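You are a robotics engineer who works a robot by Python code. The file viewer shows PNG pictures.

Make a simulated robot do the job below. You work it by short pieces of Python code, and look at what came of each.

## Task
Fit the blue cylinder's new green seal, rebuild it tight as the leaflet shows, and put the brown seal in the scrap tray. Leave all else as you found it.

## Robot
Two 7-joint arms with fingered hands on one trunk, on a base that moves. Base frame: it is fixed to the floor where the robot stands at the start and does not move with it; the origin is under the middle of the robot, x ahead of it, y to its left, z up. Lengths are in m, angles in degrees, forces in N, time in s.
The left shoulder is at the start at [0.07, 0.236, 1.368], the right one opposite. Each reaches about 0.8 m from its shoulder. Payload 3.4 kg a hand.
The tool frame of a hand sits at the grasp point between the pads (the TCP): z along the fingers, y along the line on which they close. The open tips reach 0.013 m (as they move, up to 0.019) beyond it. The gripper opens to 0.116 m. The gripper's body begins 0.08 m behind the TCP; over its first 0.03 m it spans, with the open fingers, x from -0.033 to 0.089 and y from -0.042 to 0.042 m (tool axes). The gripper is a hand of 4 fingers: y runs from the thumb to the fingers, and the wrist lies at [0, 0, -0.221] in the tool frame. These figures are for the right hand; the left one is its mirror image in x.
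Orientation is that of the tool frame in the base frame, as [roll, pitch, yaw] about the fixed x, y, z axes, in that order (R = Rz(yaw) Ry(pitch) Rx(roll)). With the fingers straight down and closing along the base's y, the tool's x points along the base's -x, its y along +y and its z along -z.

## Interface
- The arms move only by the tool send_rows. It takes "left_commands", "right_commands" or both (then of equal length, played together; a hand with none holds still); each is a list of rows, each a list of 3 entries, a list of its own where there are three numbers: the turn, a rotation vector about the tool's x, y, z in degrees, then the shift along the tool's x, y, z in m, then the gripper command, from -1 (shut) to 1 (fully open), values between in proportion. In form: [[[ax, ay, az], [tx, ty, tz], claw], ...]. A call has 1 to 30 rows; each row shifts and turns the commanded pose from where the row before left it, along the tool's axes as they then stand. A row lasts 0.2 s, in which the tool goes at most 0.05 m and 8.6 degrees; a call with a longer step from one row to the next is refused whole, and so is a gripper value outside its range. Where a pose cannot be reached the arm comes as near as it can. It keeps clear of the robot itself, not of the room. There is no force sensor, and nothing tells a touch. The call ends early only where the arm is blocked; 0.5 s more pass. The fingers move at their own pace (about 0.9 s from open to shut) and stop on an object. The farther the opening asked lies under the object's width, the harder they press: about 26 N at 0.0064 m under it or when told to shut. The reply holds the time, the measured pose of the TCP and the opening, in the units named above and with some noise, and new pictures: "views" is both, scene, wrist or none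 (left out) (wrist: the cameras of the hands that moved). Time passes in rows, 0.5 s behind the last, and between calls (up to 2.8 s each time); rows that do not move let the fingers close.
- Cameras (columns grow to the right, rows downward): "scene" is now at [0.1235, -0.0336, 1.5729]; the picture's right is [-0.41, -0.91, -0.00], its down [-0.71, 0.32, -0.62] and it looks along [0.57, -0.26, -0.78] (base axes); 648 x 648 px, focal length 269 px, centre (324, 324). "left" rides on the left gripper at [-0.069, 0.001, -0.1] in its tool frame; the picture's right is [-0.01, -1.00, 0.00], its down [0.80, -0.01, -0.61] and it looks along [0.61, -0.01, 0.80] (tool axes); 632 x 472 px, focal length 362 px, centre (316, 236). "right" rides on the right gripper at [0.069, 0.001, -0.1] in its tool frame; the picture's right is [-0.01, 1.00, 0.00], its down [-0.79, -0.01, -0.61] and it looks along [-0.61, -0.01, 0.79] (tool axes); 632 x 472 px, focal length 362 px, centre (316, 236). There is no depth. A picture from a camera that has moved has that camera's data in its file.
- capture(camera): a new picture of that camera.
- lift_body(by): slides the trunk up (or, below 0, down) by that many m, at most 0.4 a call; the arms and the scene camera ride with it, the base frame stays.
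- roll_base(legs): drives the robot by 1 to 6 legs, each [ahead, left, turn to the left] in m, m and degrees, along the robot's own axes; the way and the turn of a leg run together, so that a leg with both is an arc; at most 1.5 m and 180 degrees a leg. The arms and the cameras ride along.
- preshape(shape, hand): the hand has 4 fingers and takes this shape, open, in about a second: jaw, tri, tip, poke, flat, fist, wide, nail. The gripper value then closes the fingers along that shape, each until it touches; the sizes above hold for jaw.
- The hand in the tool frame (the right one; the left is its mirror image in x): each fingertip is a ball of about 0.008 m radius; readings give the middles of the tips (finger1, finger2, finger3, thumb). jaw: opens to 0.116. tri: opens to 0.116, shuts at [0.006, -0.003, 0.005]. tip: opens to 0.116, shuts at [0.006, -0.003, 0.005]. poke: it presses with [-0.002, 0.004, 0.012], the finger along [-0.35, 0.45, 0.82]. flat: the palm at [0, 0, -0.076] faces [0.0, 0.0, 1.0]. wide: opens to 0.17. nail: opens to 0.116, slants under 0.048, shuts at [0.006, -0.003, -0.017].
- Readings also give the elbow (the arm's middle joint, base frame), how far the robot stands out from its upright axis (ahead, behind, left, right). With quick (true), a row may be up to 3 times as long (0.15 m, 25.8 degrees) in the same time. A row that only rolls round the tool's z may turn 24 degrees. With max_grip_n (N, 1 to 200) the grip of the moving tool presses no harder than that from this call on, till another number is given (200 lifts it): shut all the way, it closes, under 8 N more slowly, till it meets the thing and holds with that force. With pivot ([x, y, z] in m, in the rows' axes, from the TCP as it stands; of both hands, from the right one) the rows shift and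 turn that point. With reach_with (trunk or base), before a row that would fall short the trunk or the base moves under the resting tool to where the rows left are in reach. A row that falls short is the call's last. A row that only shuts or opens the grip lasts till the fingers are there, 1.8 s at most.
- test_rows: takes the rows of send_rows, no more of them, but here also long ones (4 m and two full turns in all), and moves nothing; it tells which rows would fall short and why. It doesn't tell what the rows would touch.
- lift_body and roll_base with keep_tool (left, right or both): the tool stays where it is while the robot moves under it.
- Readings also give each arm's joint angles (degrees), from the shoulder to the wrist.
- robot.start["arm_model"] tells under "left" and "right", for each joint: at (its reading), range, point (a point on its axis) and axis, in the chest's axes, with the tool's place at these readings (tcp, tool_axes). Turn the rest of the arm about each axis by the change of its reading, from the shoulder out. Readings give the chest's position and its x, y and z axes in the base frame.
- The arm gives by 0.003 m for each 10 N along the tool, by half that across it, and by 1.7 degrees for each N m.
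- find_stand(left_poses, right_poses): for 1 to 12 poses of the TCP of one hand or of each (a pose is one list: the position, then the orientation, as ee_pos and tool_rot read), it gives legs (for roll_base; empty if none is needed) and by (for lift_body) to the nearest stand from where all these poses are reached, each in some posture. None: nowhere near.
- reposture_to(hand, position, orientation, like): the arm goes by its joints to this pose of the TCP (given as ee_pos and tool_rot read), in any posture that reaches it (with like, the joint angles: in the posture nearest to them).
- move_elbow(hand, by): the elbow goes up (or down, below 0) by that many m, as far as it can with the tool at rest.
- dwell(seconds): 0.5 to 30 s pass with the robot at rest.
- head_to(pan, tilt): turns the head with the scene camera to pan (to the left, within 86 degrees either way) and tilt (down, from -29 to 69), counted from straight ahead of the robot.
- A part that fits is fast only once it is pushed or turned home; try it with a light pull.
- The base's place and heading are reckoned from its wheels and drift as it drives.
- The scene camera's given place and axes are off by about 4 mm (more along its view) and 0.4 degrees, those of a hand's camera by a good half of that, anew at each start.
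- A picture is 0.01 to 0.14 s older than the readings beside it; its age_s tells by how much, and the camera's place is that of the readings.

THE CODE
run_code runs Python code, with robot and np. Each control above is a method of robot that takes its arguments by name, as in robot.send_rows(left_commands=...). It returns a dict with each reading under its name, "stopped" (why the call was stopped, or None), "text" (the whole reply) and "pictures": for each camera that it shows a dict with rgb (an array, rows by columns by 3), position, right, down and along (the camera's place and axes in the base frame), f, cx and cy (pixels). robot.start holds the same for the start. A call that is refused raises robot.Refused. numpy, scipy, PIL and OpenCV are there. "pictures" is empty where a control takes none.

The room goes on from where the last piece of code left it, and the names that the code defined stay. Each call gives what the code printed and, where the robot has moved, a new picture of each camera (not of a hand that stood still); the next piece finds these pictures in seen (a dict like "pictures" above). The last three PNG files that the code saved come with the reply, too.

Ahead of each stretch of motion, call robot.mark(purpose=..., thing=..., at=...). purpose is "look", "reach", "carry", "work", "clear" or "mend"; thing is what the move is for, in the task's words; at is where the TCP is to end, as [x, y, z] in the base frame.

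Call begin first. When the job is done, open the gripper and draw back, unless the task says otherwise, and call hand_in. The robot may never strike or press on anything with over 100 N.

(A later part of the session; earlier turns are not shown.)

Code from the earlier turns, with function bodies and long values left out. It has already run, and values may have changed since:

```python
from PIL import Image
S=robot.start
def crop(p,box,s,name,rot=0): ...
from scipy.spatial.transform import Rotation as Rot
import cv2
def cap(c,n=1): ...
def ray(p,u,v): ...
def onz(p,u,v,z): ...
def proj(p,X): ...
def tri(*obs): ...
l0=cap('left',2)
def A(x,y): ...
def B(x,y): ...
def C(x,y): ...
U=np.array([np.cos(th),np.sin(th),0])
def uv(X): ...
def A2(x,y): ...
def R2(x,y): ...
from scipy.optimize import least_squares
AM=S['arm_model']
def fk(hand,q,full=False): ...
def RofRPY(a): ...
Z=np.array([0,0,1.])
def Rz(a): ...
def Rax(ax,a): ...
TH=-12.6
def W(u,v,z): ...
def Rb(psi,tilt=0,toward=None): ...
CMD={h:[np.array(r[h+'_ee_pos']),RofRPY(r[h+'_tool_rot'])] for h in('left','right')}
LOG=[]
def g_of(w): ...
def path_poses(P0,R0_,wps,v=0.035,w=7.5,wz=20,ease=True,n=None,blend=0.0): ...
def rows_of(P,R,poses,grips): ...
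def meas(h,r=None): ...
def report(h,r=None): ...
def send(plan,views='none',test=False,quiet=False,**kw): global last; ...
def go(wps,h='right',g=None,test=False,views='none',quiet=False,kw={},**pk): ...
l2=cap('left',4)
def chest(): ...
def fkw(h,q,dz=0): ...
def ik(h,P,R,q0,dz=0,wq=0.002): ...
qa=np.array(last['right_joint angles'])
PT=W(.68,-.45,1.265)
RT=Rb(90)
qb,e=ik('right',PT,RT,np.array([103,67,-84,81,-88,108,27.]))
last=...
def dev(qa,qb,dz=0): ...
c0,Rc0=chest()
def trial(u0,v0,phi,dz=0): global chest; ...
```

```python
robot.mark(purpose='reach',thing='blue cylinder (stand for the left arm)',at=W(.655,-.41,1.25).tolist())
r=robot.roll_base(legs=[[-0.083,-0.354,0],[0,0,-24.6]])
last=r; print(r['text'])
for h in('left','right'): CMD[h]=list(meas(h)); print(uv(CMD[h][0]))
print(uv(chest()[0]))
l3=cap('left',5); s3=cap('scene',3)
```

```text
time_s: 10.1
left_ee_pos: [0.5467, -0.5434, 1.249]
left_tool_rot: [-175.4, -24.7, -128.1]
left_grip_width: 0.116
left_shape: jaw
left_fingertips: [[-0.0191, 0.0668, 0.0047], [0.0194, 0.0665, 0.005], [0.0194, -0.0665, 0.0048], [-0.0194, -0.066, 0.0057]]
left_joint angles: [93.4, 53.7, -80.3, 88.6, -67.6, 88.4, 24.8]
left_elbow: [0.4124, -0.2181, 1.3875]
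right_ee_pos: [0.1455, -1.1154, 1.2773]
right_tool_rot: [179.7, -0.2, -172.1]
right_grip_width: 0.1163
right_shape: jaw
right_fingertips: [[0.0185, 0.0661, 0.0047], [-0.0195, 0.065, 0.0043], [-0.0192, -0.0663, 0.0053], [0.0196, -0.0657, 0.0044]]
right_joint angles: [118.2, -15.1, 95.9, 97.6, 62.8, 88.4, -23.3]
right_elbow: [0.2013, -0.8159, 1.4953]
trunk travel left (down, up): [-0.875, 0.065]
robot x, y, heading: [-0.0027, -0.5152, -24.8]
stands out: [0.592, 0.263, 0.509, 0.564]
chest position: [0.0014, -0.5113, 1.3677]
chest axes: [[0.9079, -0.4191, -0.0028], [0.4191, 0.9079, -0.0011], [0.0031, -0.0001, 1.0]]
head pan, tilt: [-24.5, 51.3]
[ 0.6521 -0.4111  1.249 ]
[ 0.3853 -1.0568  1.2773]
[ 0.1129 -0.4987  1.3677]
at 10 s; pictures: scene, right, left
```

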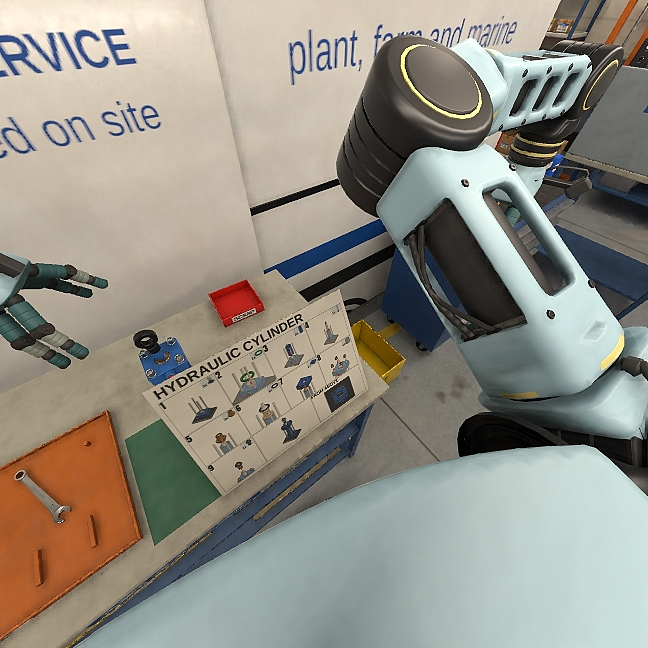

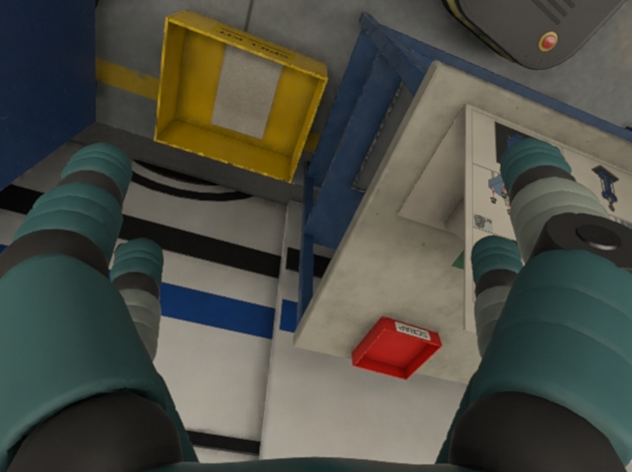

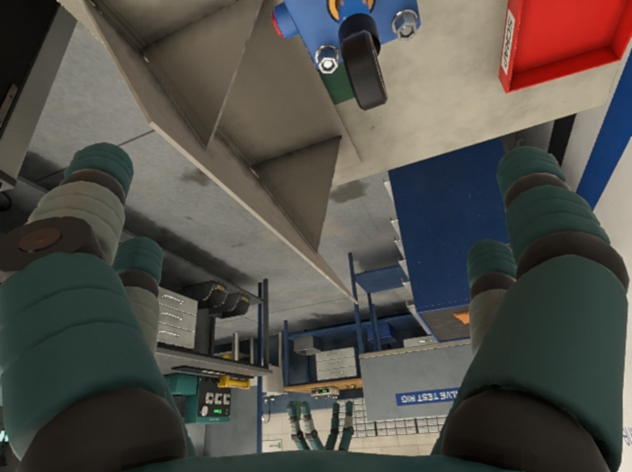

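```python
robot.mark(purpose='look',thing='blue cylinder and parts tray',at=CMD['left'][0].tolist())
r=robot.head_to(pan=25,tilt=50); last=r
s4=cap('scene',3)
robot.mark(purpose='reach',thing='rod eye of the blue cylinder',at=W(.68,-.45,1.19).tolist())
VIEWS=[]
def L(wps,**k): return go(wps,h='left',**k)
def look(n=5,name=None):
    p=cap('left',n); p['cmd']=(CMD['left'][0].copy(),CMD['left'][1].copy()); p['meas']=meas('left'); p['q']=last['left_joint angles']; p['w']=last['left_grip_width']; p['tips']=last['left_fingertips']
    VIEWS.append(p); print('view',len(VIEWS)-1)
    if name: Image.fromarray(p['rgb']).resize((1264,944),Image.LANCZOS).save(name)
    return p
L([(W(.672,-.43,1.225),Rb(60))]); look(name='a.png')
L([(W(.685,-.445,1.21),Rb(-15))],w=8.5); look(name='b.png')
for p in VIEWS:
    for k in('meas','cmd'):
        P,R=p[k]; print(k,R.T@(p['position']-P),R.T@p['right'],R.T@p['along'])
```

```text
left uvz [ 0.6707 -0.4321  1.2253] err mm [-1.3 -2.1  0.3] rot err [ 0.15 -0.14 -0.1 ] w 0.116 q [99.0, 37.4, -88.9, 83.0, -84.0, 97.4, 28.1] chest z 1.3684 
view 0
left uvz [ 0.6844 -0.4488  1.2087] err mm [-0.6 -3.8 -1.3] rot err [ 0.36  0.04 -0.1 ] w 0.116 q [95.7, 33.2, -87.3, 77.3, -86.8, 96.9, -48.4] chest z 1.3684 
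view 1
meas [-0.0667  0.0003 -0.0987] [-0.0084 -1.     -0.0018] [ 0.6069 -0.0065  0.7948]
cmd [-0.0639  0.0003 -0.0992] [-0.0066 -1.     -0.0018] [ 0.6041 -0.0055  0.7969]
meas [-0.0682  0.0014 -0.1001] [-0.0082 -0.9999 -0.0002] [ 0.6058 -0.005   0.7957]
cmd [-0.069  -0.0031 -0.0986] [-0.0064 -0.9999  0.0051] [0.6085 0.0002 0.7936]
at 16 s; pictures: scene, left, a.png, b.png
```

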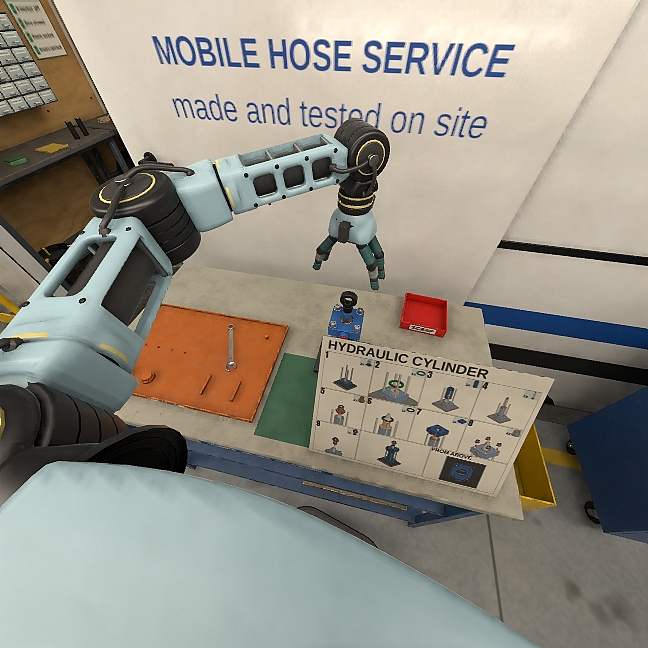

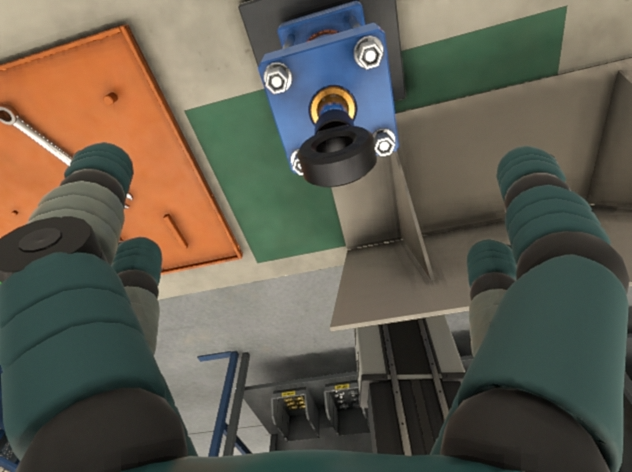

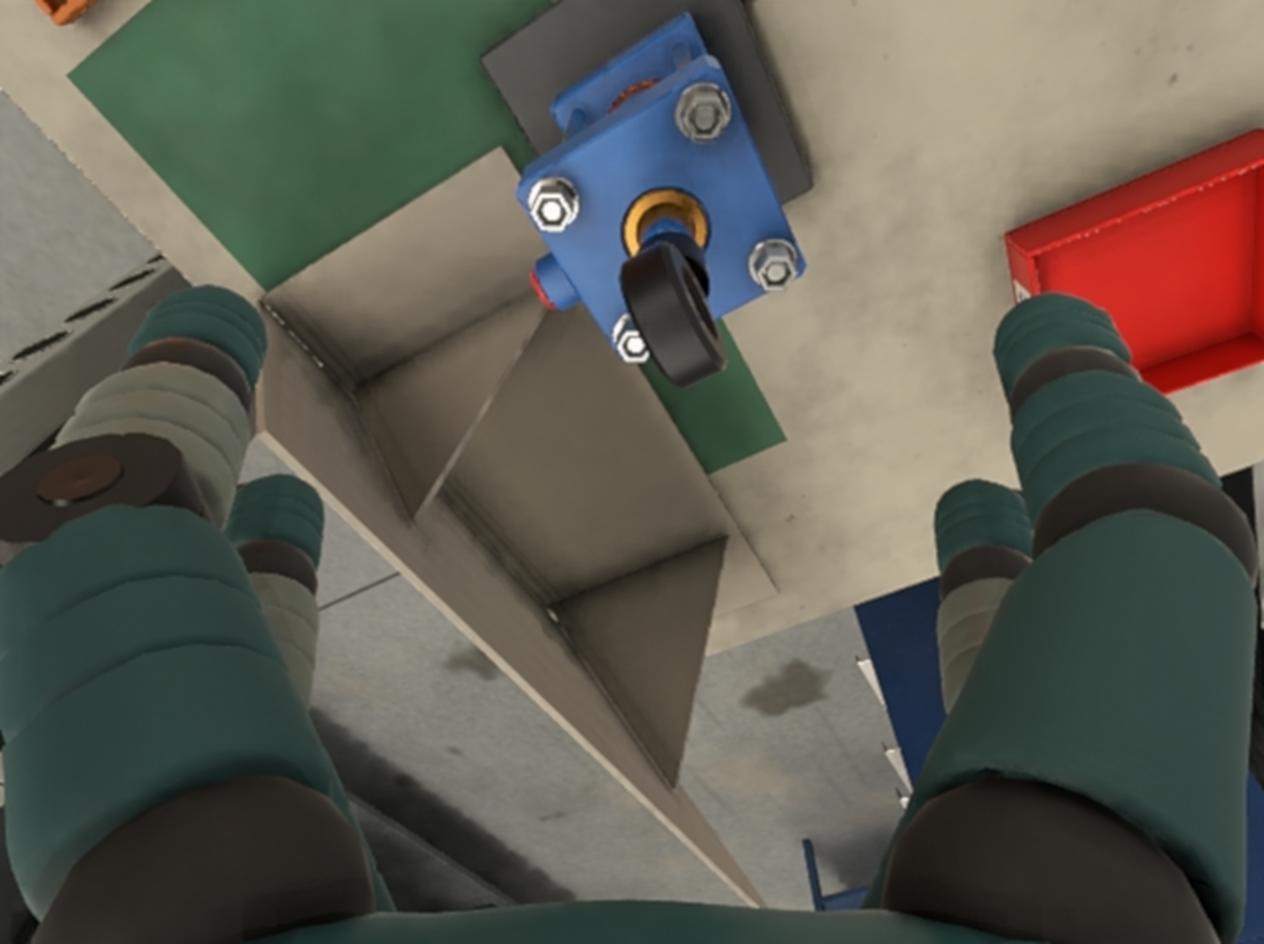

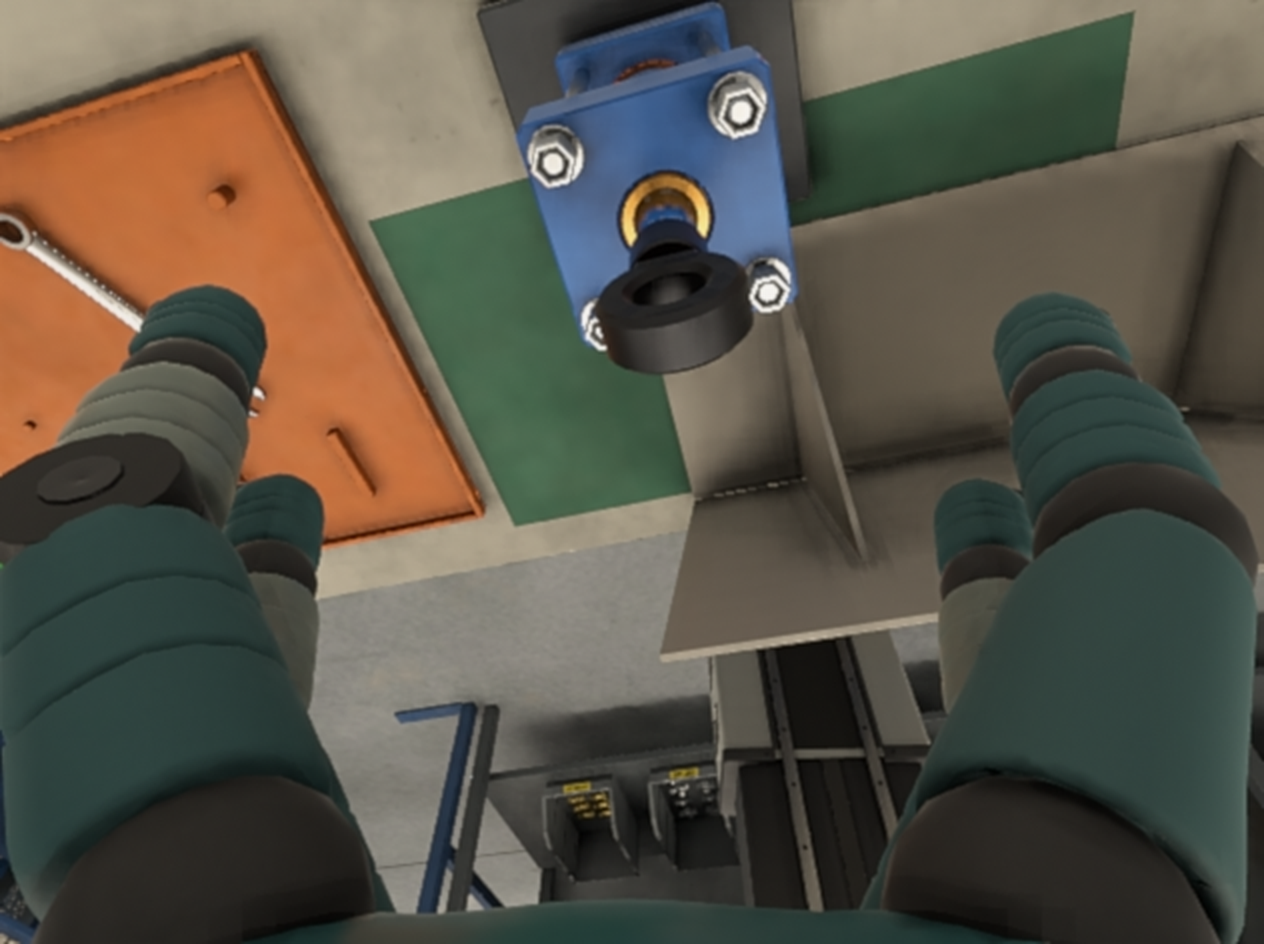

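```python
def O(i,x,y): return (VIEWS[i],x/2,y/2)
for nm,a,b in[('FL',(551,211),None),('BL',(705,118),(552,163)),('BR',(776,272),(740,113)),('FR',(635,344),(769,291)),('gland',(666,227),(666,213)),('matFL',(265,288),(514,525)),('matBL',None,(370,221)),('matBR',(786,440),(1133,13)),('leafTL',(257,436),(661,659))]:
    if a and b:
        X,e=tri(O(0,*a),O(1,*b)); print(nm,uv(X),e)
def show(p,c,half,s,name,pts=None,lines=None):
    x0,y0=int(c[0]-half),int(c[1]-half)
    im=np.array(Image.fromarray(p['rgb']).crop((x0,y0,x0+2*half,y0+2*half)).resize((2*half*s,2*half*s),Image.BICUBIC))
    if pts is not None:
        for q in np.atleast_2d(pts): cv2.drawMarker(im,(int(round((q[0]-x0)*s-.5)),int(round((q[1]-y0)*s-.5))),(255,0,255),cv2.MARKER_CROSS,9,1)
    for ln in (lines or []):
        cv2.polylines(im,[np.int32(((np.array(ln)-[x0,y0])*s-.5)*16)],False,(0,255,255),1,cv2.LINE_AA,4)
    if name: Image.fromarray(im).save(name); print(name,'origin',x0,y0,'scale',s)
    return im
show(VIEWS[0],(335,110),90,7,'a.png'); show(VIEWS[1],(330,105),90,7,'b.png');
```

```text
BL [ 0.7003 -0.4271  1.0816] [0.0004, 0.0004]
BR [ 0.7    -0.4834  1.0818] [0.0002, 0.0002]
FR [ 0.6435 -0.484   1.0801] [0.0003, 0.0003]
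gland [ 0.6722 -0.4559  1.0649] [0.0004, 0.0004]
matFL [ 0.5962 -0.3903  1.1387] [0.0142, 0.0142]
matBR [ 0.6536 -0.6902  0.8915] [0.0001, 0.0001]
leafTL [ 0.5515 -0.4237  1.15  ] [0.0007, 0.0007]
a.png origin 245 20 scale 7
b.png origin 240 15 scale 7
at 16 s; pictures: a.png, b.png
```

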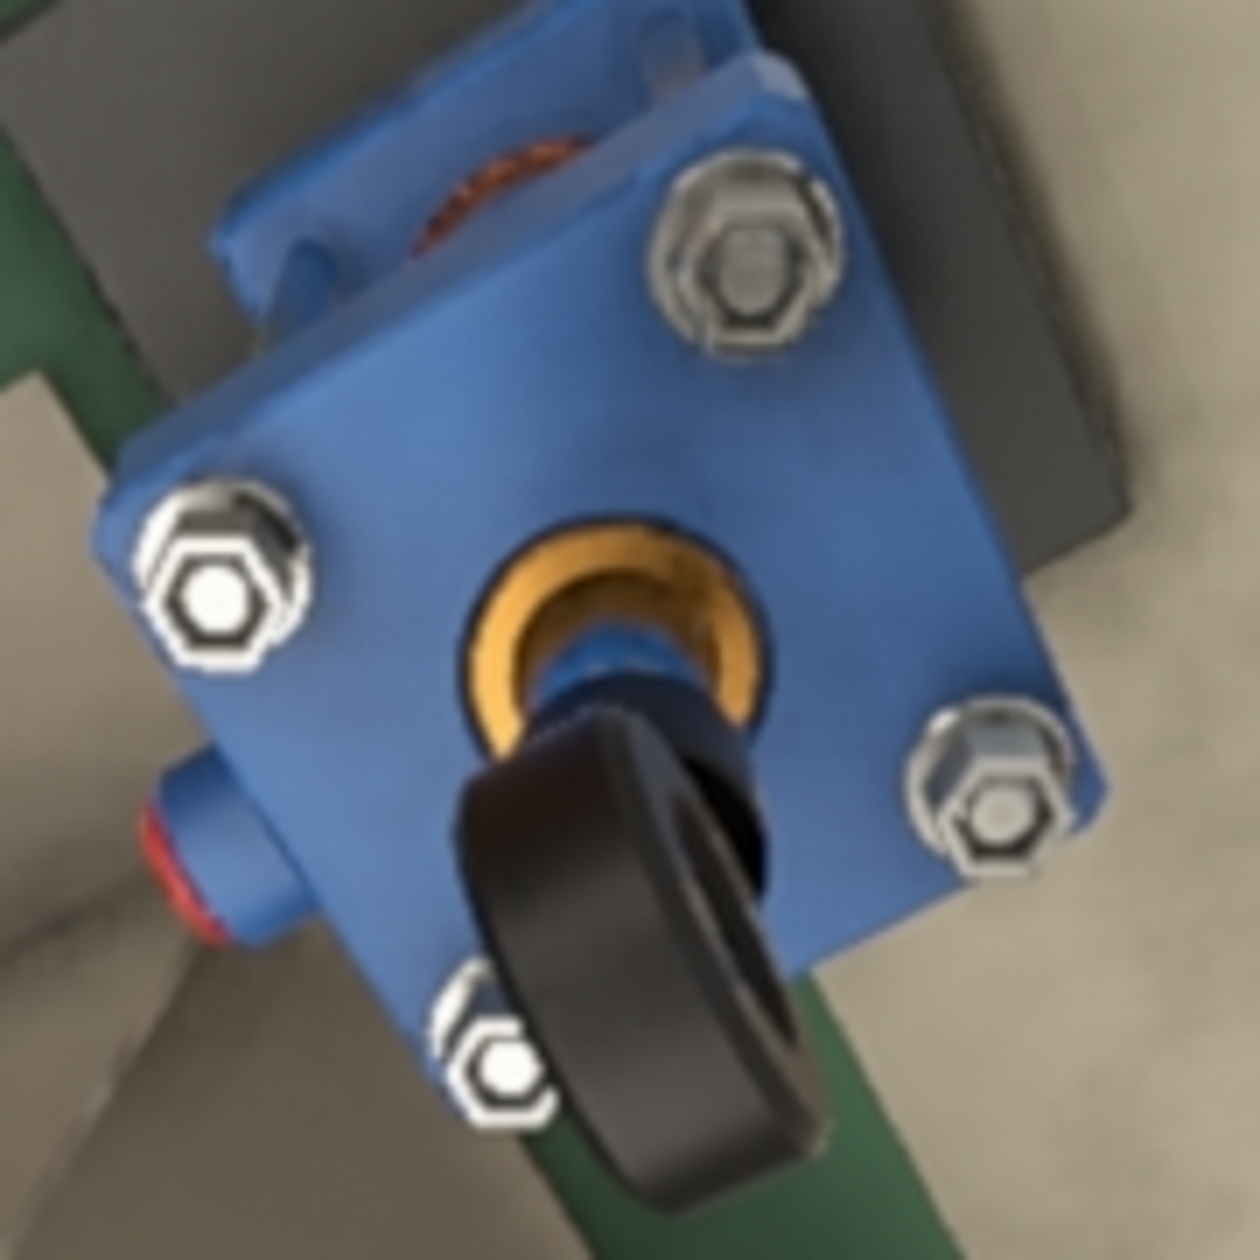

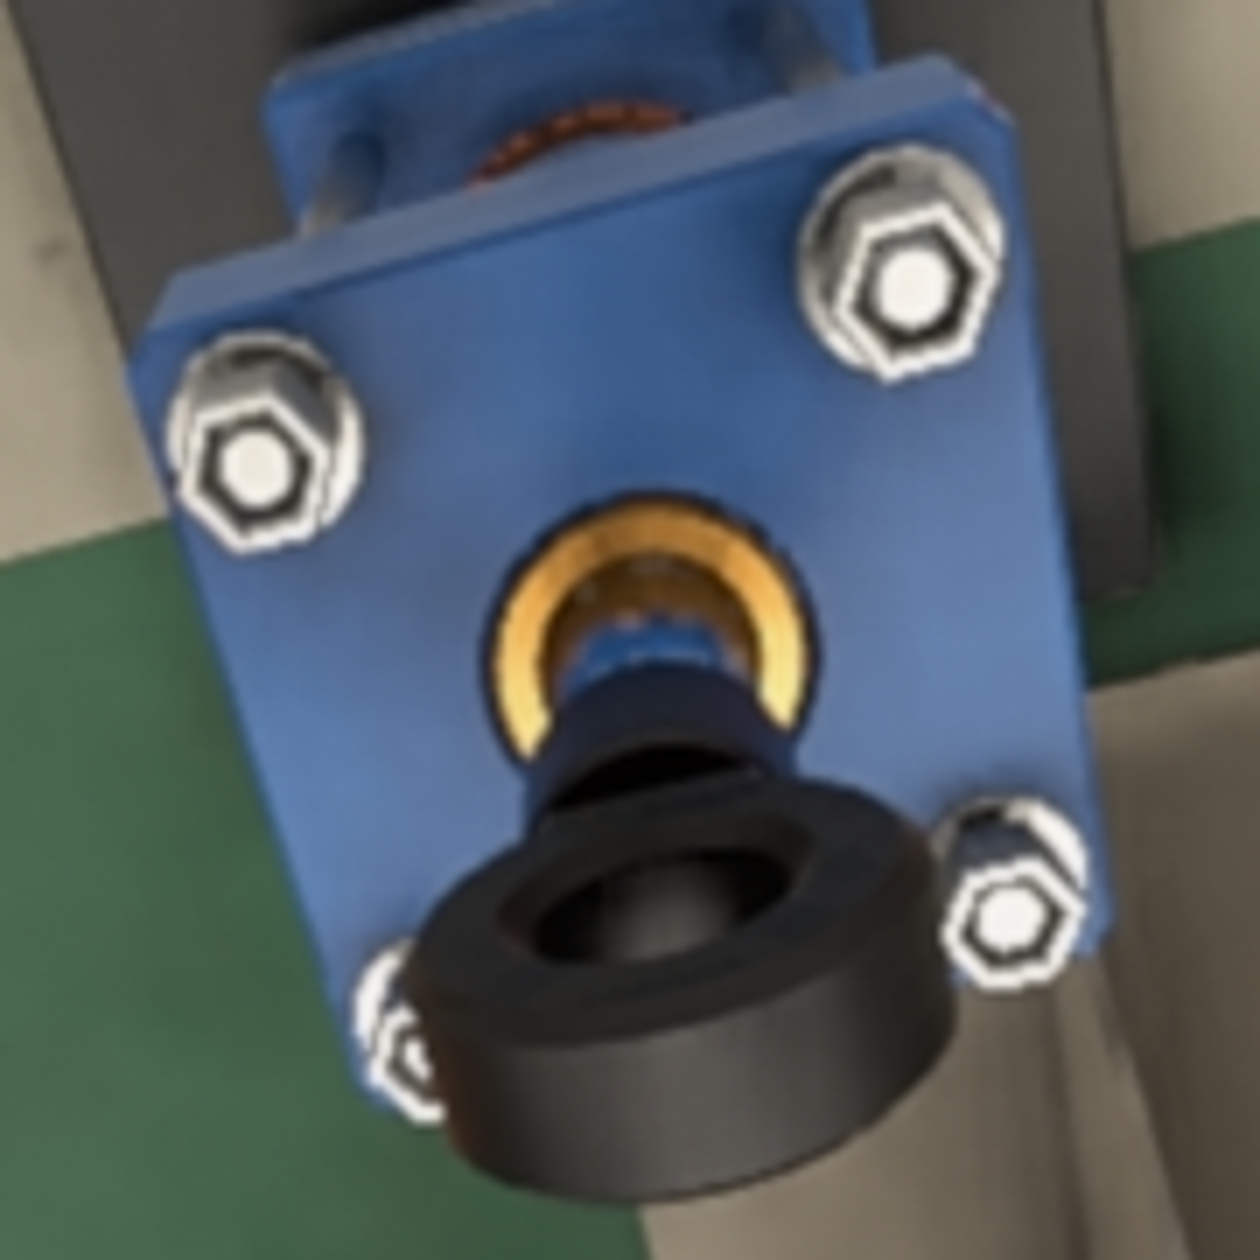

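```python
L([(W(.672,-.452,1.195),Rb(-90))],w=8.5,g=g_of(0.07)); p=look(name='a.png')
print(last['left_fingertips'])
for k in('meas','cmd'):
    P,R=p[k]; print(k,R.T@(p['position']-P),R.T@p['right'],R.T@p['along'])
show(p,(320,120),100,6,'b.png');
```

```text
left uvz [ 0.6721 -0.4538  1.1944] err mm [ 0.1 -1.8 -0.6] rot err [ 0.27 -0.16  0.1 ] w 0.0697 q [93.9, 34.3, -87.4, 81.9, -87.9, 95.3, -120.0] chest z 1.3704 
view 2
[[-0.0187, 0.0418, 0.0046], [0.0189, 0.0417, 0.0052], [0.0189, -0.0415, 0.0044], [-0.02, -0.0434, 0.0052]]
meas [-0.0686  0.0012 -0.0977] [-0.0092 -0.9999  0.0008] [ 0.6074 -0.0049  0.7944]
cmd [-0.0709  0.0012 -0.0967] [-0.0109 -0.9999  0.0026] [ 0.6115 -0.0046  0.7912]
b.png origin 220 20 scale 6
at 19 s; pictures: scene, left, a.png, b.png
```

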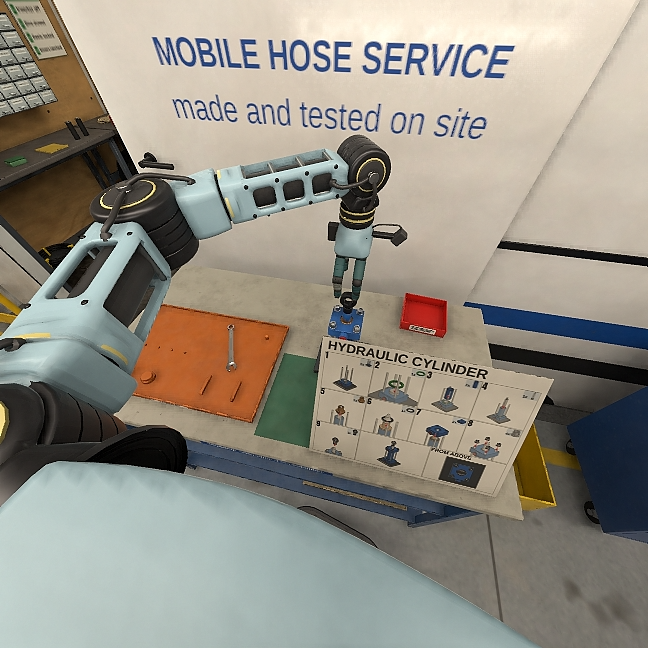

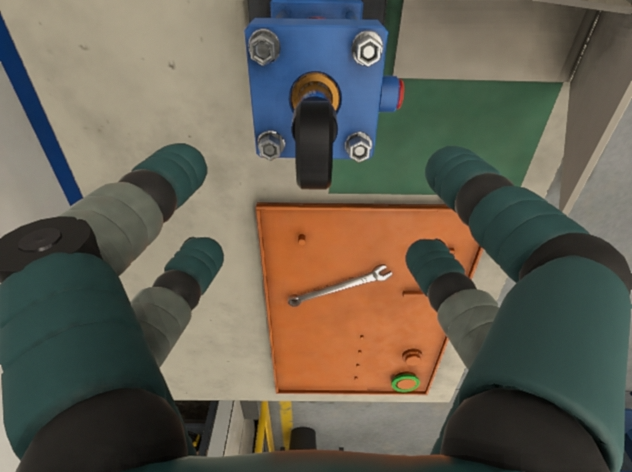

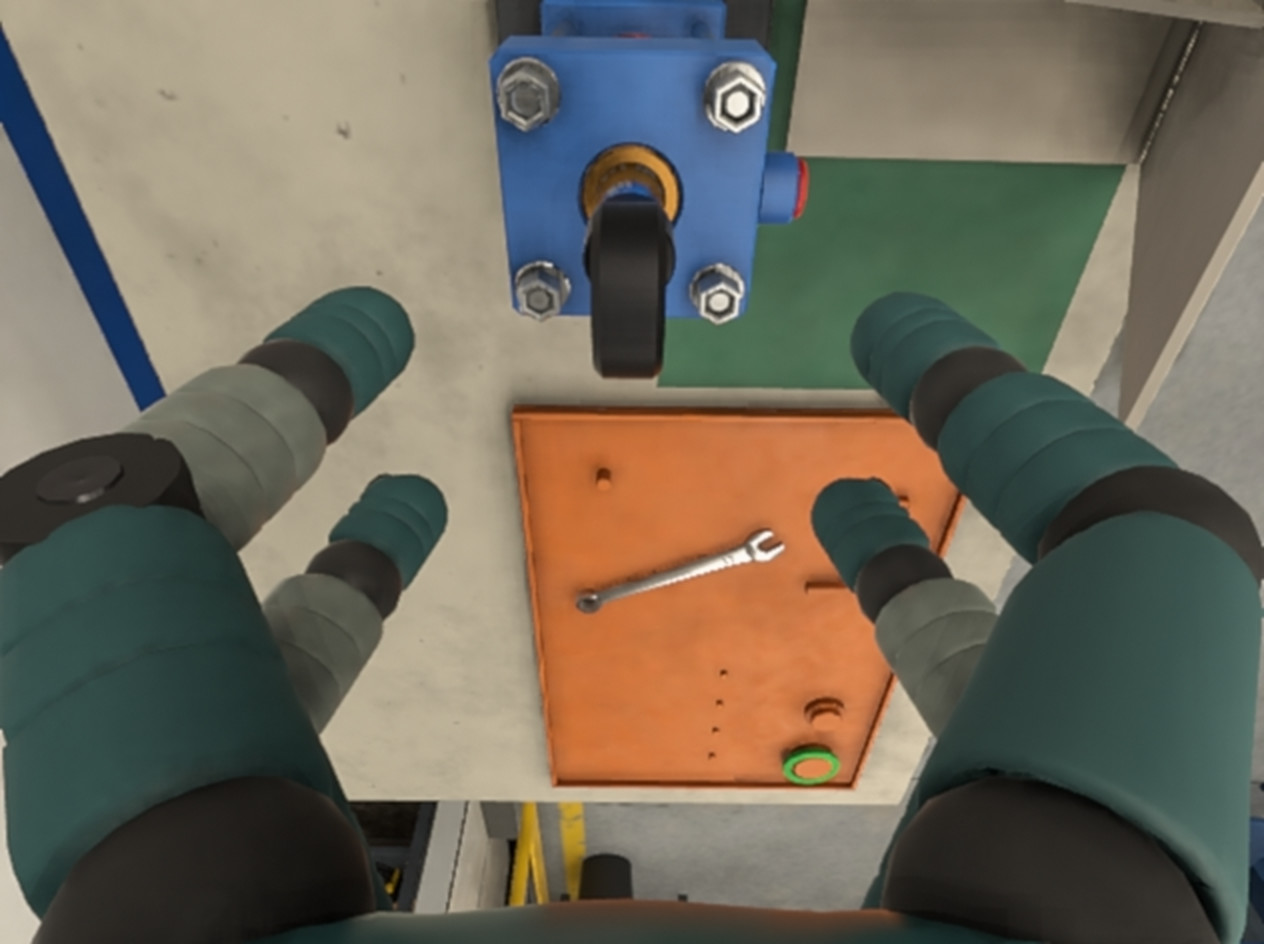

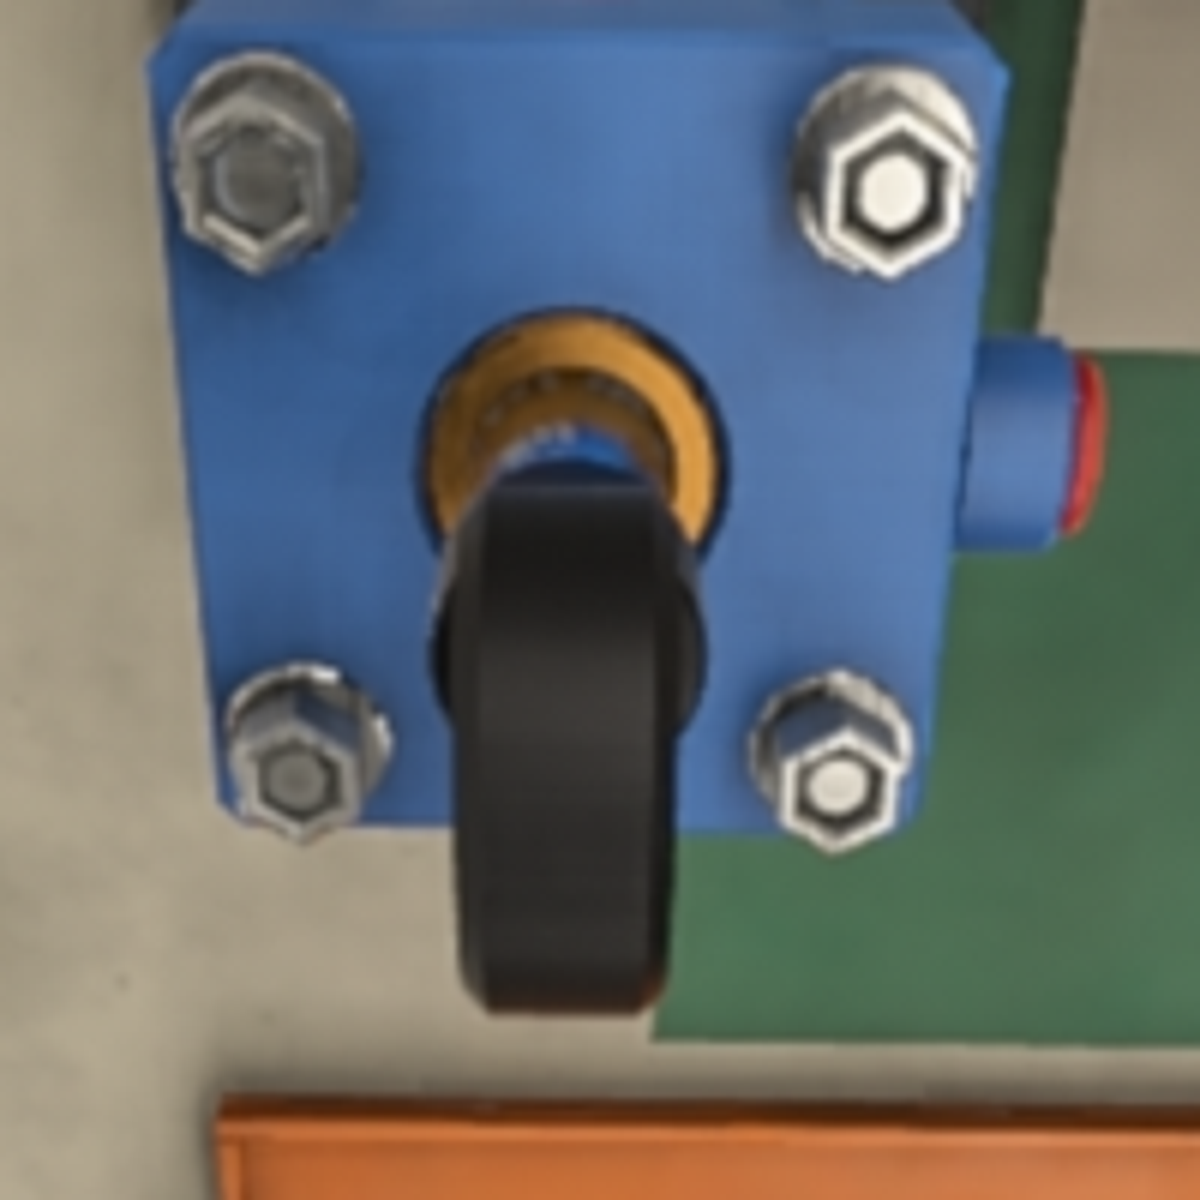

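```python
def sheet(items,name,half=12,s=10,cols=5):
    "items: (label,view,(u,v))"
    ims=[]
    for lab,p,c in items:
        x0,y0=int(round(c[0]))-half,int(round(c[1]))-half
        im=np.array(Image.fromarray(p['rgb']).crop((x0,y0,x0+2*half,y0+2*half)).resize((2*half*s,2*half*s),Image.BICUBIC))
        cv2.drawMarker(im,(int(round((c[0]-x0)*s-.5)),int(round((c[1]-y0)*s-.5))),(255,0,255),cv2.MARKER_CROSS,15,1)
        cv2.putText(im,lab,(3,14),cv2.FONT_HERSHEY_SIMPLEX,.5,(255,255,0),1); im[-1]=0; im[:,-1]=0
        ims.append(im)
    while len(ims)%cols: ims.append(np.zeros_like(ims[0]))
    Image.fromarray(np.vstack([np.hstack(ims[i:i+cols]) for i in range(0,len(ims),cols)])).save(name)
def subpix(p,c,w=4):
    g=cv2.cvtColor(p['rgb'],cv2.COLOR_RGB2GRAY).astype(np.float32)
    q=cv2.cornerSubPix(g,np.float32([[np.array(c)-.5]]),(w,w),(-1,-1),(3,50,.001))[0,0]+.5
    return tuple(float(x) for x in q)
OBS={}
def add(n,i,c): OBS.setdefault(n,{})[i]=tuple(c)
for n,(x,y) in dict(FL=(214,600),BL=(750,270),BR=(1001,812),FR=(508,1068)).items(): add(n,0,(245+x/7,20+y/7))
for n,(x,y) in dict(BL=(254,466),BR=(912,286),FR=(1012,918)).items(): add(n,1,(240+x/7,15+y/7))
for n,(x,y) in dict(FR=(893,192),BR=(258,180),FL=(838,786),BL=(297,779)).items(): add(n,2,(220+x/6,20+y/6))
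far=[('matFL',0,(34,37.5)),('matFL',1,(257,262.5)),('matBL',1,(185,110.5)),('matBL',2,(328.5,193)),('matBR',0,(393,220)),('matBR',1,(566.5,6.5)),('leafTL',0,(128.5,218)),('leafTL',1,(330.5,329.5)),('trayBR',1,(127,24.5)),('trayBR',2,(256.3,205)),('trayFR',1,(242,257)),('trayFR',0,(27,12)),('peg',1,(109.5,99)),('peg',2,(301.5,240.5)),('foot',0,(250.5,73.5))]
for n,i,c in far:
    if n.startswith('mat'): c=subpix(VIEWS[i],c)
    add(n,i,c)
sheet([(f'{n}{i}',VIEWS[i],c) for n in OBS for i,c in OBS[n].items()],'a.png',cols=6)
```

```text
at 19 s; pictures: a.png
```

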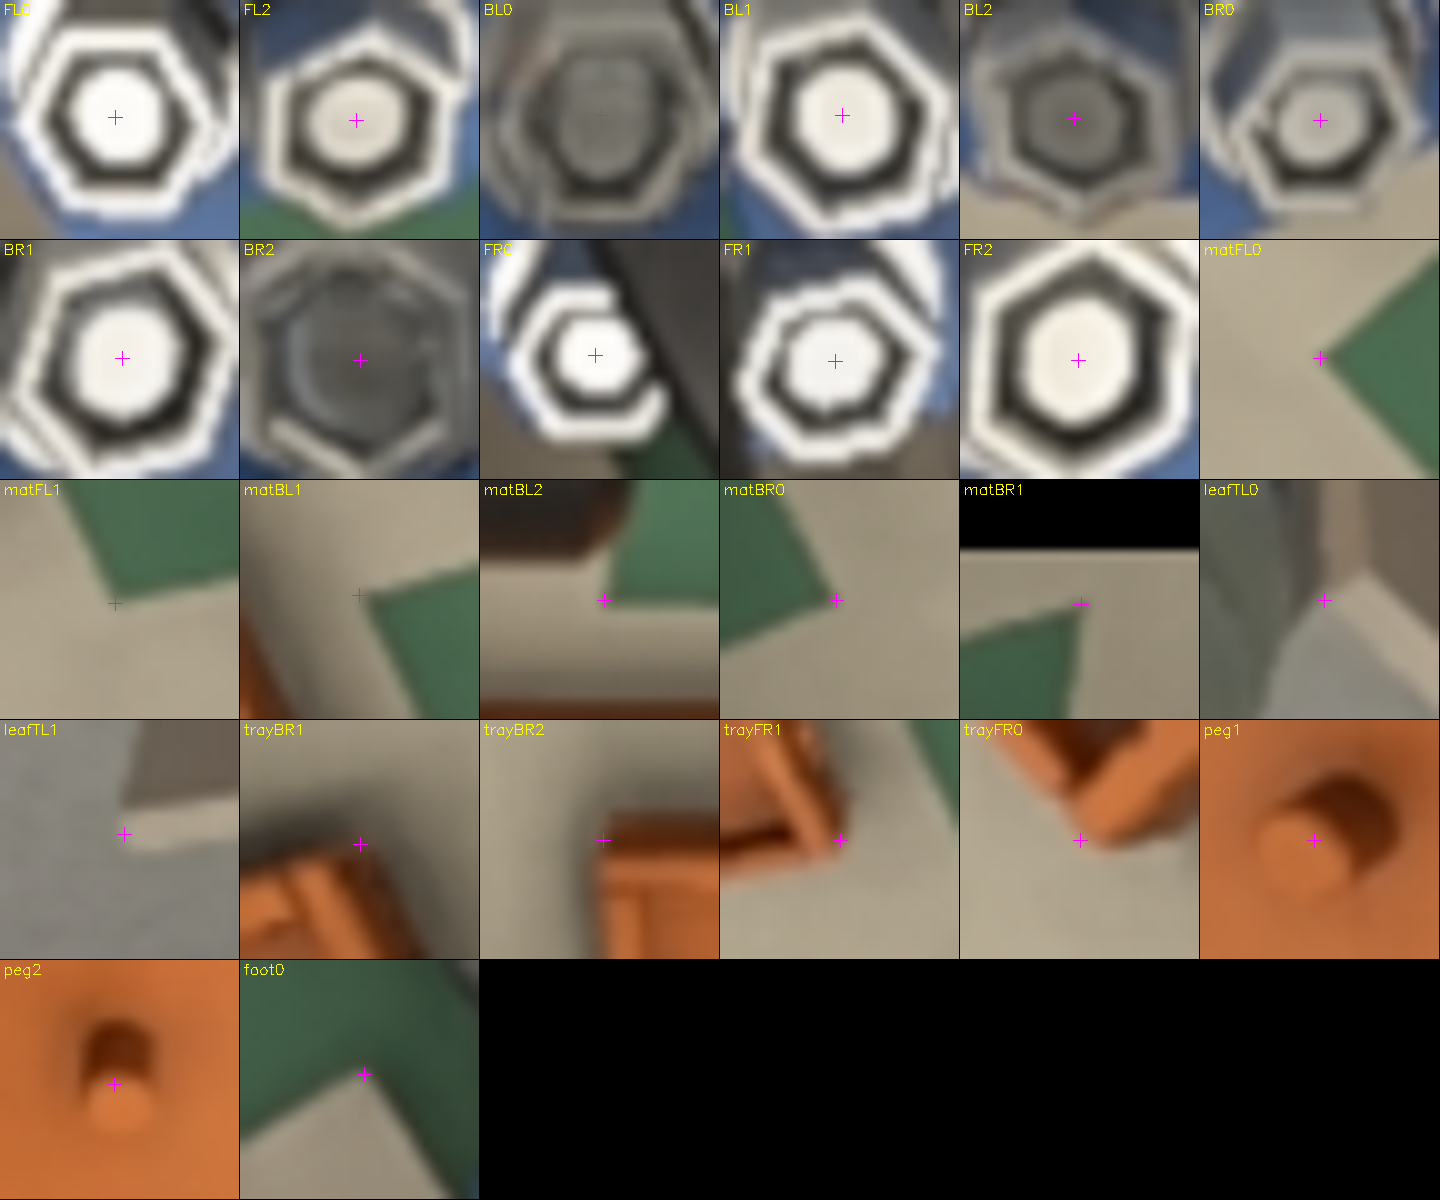

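```python
def nudge(n,i,dx,dy,s=10): c=OBS[n][i]; OBS[n][i]=(c[0]+dx/s,c[1]+dy/s)
nudge('matBL',1,6,3); nudge('matBL',2,0,5); nudge('matFL',1,0,-2); nudge('leafTL',1,4,18); nudge('leafTL',0,-2,8)
nudge('trayBR',1,-30,22); nudge('trayBR',2,-3,18); nudge('trayFR',1,-3,12); nudge('trayFR',0,14,12); nudge('peg',1,-10,15); nudge('peg',2,6,20)
del OBS['foot']
def camR(p): 
    R=np.array([p['right'],p['down'],p['along']]).T; u,_,vt=np.linalg.svd(R); return u@vt
def corrected(p,D,e=np.zeros(6)):
    R=camR(p); P=np.array(p['position'])+R@D[:3]+e[:3]
    R=Rot.from_rotvec(e[3:]).as_matrix()@R@Rot.from_rotvec(D[3:]).as_matrix()
    q=dict(p); q.update(position=P,right=R[:,0],down=R[:,1],along=R[:,2]); return q
def BA(sp=0.0005,sr=0.1,verbose=True,spx=0.35):
    names=[n for n in OBS if len(OBS[n])>=2]; vs=sorted({i for n in names for i in OBS[n]})
    X0=[tri(*[(VIEWS[i],*c) for i,c in OBS[n].items()])[0] for n in names]
    x0=np.r_[np.zeros(6),np.zeros(6*len(vs)),np.ravel(X0)]
    def f(x,rep=False):
        D=x[:6];E=x[6:6+6*len(vs)].reshape(-1,6);X=x[6+6*len(vs):].reshape(-1,3)
        cs={i:corrected(VIEWS[i],D,E[k]) for k,i in enumerate(vs)}
        res=[D[:3]/0.0025,D[3:]/np.radians(.3),(E[:,:3]/sp).ravel(),(E[:,3:]/np.radians(sr)).ravel()]
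        for n,Xn in zip(names,X):
            rr=[(proj(cs[i],Xn)-c) for i,c in OBS[n].items()]
            res+= [q/spx for q in rr]
            if rep: print(n,uv(Xn),'res',np.round([np.linalg.norm(q) for q in rr],2))
        return np.concatenate(res)
    s=least_squares(f,x0,x_scale=1e-3)
    if verbose:
        f(s.x,True); C=np.linalg.inv(s.jac.T@s.jac); sd=np.sqrt(np.diag(C))
        print('cost',2*s.cost,'D mm',s.x[:3]*1000,'+-',sd[:3]*1000,'deg',np.degrees(s.x[3:6]),'+-',np.degrees(sd[3:6]))
        for k,i in enumerate(vs): e=s.x[6+6*k:12+6*k]; print(i,(uv(e[:3])*1000).round(2),np.degrees(e[3:]).round(2))
    return s.x[:6],dict(zip(names,s.x[6+6*len(vs):].reshape(-1,3))),{i:s.x[6+6*k:12+6*k] for k,i in enumerate(vs)}
D,PTS,EV=BA(1e-5,1e-3); print(); D,PTS,EV=BA(.001,.1)
```

```text
FL [ 0.6444 -0.4276  1.0801] res [0.49 0.46]
BL [ 0.701  -0.4275  1.079 ] res [0.32 0.48 0.32]
BR [ 0.7006 -0.4844  1.0797] res [0.27 0.51 0.34]
FR [ 0.6444 -0.4842  1.0812] res [0.59 0.7  0.39]
matFL [ 0.4156 -0.2832  0.8953] res [0.01 0.01]
matBL [ 0.6556 -0.2838  0.8942] res [0.04 0.04]
matBR [ 0.6544 -0.6893  0.8947] res [0.05 0.03]
leafTL [ 0.5507 -0.4238  1.1498] res [0.24 0.28]
trayBR [ 0.7478 -0.2702  0.9055] res [0.08 0.11]
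trayFR [ 0.4403 -0.2701  0.9083] res [0.53 0.35]
peg [ 0.6901 -0.2153  0.9086] res [0.27 0.34]
cost 27.245915496345322 D mm [ 1.2369 -1.6614 -1.0185] +- [0.4759 1.7693 2.1302] deg [-0.2564 -0.1562  0.1108] +- [0.1251 0.1815 0.2344]
0 [ 0. -0.  0.] [-0. -0.  0.]
1 [ 0.  0. -0.] [ 0. -0. -0.]
2 [-0. -0. -0.] [-0.  0.  0.]

FL [ 0.6442 -0.4275  1.0794] res [0.14 0.13]
BL [ 0.701  -0.4271  1.0786] res [0.05 0.15 0.13]
BR [ 0.7008 -0.4842  1.0788] res [0.22 0.11 0.19]
FR [ 0.6443 -0.4841  1.0799] res [0.15 0.21 0.1 ]
matFL [ 0.4135 -0.2825  0.8911] res [0.1  0.15]
matBL [ 0.6545 -0.2811  0.888 ] res [0.02 0.02]
matBR [ 0.6552 -0.6911  0.8905] res [0.09 0.06]
leafTL [ 0.5512 -0.4239  1.1496] res [0.06 0.07]
trayBR [ 0.7478 -0.2671  0.9   ] res [0.06 0.08]
trayFR [ 0.4385 -0.2693  0.9045] res [0.4  0.26]
peg [ 0.6891 -0.2117  0.903 ] res [0.17 0.22]
cost 7.611777983676073 D mm [ 0.6624 -1.033  -0.7906] +- [0.8248 2.3047 2.3881] deg [-0.0607 -0.0075 -0.0189] +- [0.1746 0.1961 0.2428]
0 [ 0.09 -0.14 -0.33] [-0.02 -0.03 -0.06]
1 [ 0.22  0.29 -0.38] [0.05 0.02 0.04]
2 [-0.3  -0.16  0.72] [-0.02  0.    0.02]
at 19 s; pictures: none, as the robot has not moved
```

```python
# mean given mount in the tool frame
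ms=[(l0,meas('left',S))]+[(l2,meas('left',LOG[0][1]))]+[(p,p['meas']) for p in VIEWS]
Mt=np.mean([R.T@(p['position']-P) for p,(P,R) in ms],0); MR=Rot.from_matrix([R.T@camR(p) for p,(P,R) in ms]).mean().as_matrix()
print(Mt,MR.T)
def toolcam(p,D=np.zeros(6)):
    q=dict(p); q.update(position=Mt,right=MR[:,0],down=MR[:,1],along=MR[:,2]); return corrected(q,D)
def circ(C,r,n=Z,k=48):
    n=np.array(n,float);n/=np.linalg.norm(n); a=np.cross(n,[.3,.9,.1]);a/=np.linalg.norm(a);b=np.cross(n,a);t=np.linspace(0,2*np.pi,k+1)
    return np.array(C)+r*(np.outer(np.cos(t),a)+np.outer(np.sin(t),b))
def ballo(cam,C,r):
    d=np.array(C)-cam['position'];L_=np.linalg.norm(d); return proj(cam,circ(np.array(C)-d*(r/L_)**2,r*np.sqrt(1-(r/L_)**2),d))
def overlay(p,lines,name,box=(0,0,632,472),s=2,pts=None,col=(0,255,255)):
    x0,y0,x1,y1=[int(b) for b in box]
    im=np.array(Image.fromarray(p['rgb']).crop((x0,y0,x1,y1)).resize((int((x1-x0)*s),int((y1-y0)*s)),Image.BICUBIC))
    for ln in lines: cv2.polylines(im,[np.int32(((np.array(ln)-[x0,y0])*s-.5)*16)],False,col,1,cv2.LINE_AA,4)
    if pts is not None:
        for q in np.atleast_2d(pts): cv2.drawMarker(im,(int(round((q[0]-x0)*s-.5)),int(round((q[1]-y0)*s-.5))),(255,0,255),cv2.MARKER_CROSS,11,1)
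    if name: Image.fromarray(im).save(name)
    return im
ims=[]
for i,y in((1,.066),(2,.0425)):
    tc=toolcam(VIEWS[i]); ims.append(overlay(VIEWS[i],[ballo(tc,(a*.019,b*y,.005),.008) for a in(-1,1) for b in(-1,1)],None,(50,130,590,310),2.8))
Image.fromarray(np.vstack(ims)).save('a.png')
def cam(i): return corrected(VIEWS[i],D,EV.get(i,np.zeros(6)))
CY=W(.6726,-.4557,0)
def eye_lines(c,zc,ro,ri,t,C=None,n=U):
    C=CY+Z*zc if C is None else C
    return [proj(c,circ(C+n*s_*t/2,r_,n)) for s_ in(-1,1) for r_ in(ro,ri)]
ims=[]
for i in range(3):
    c=cam(i); m=proj(c,CY+Z*1.125)
    ims.append(overlay(c,eye_lines(c,1.139,.020,.010,.014)+[proj(c,circ(CY+Z*1.0685,.014))],None,(m[0]-50,m[1]-70,m[0]-50+100,m[1]-70+130),5)[:640,:495])
Image.fromarray(np.hstack(ims)).save('b.png')
```

```text
[-0.0684  0.0006 -0.0991] [[-0.0096 -1.     -0.0008]
 [ 0.7946 -0.0071 -0.607 ]
 [ 0.607  -0.0065  0.7947]]
at 19 s; pictures: a.png, b.png
```

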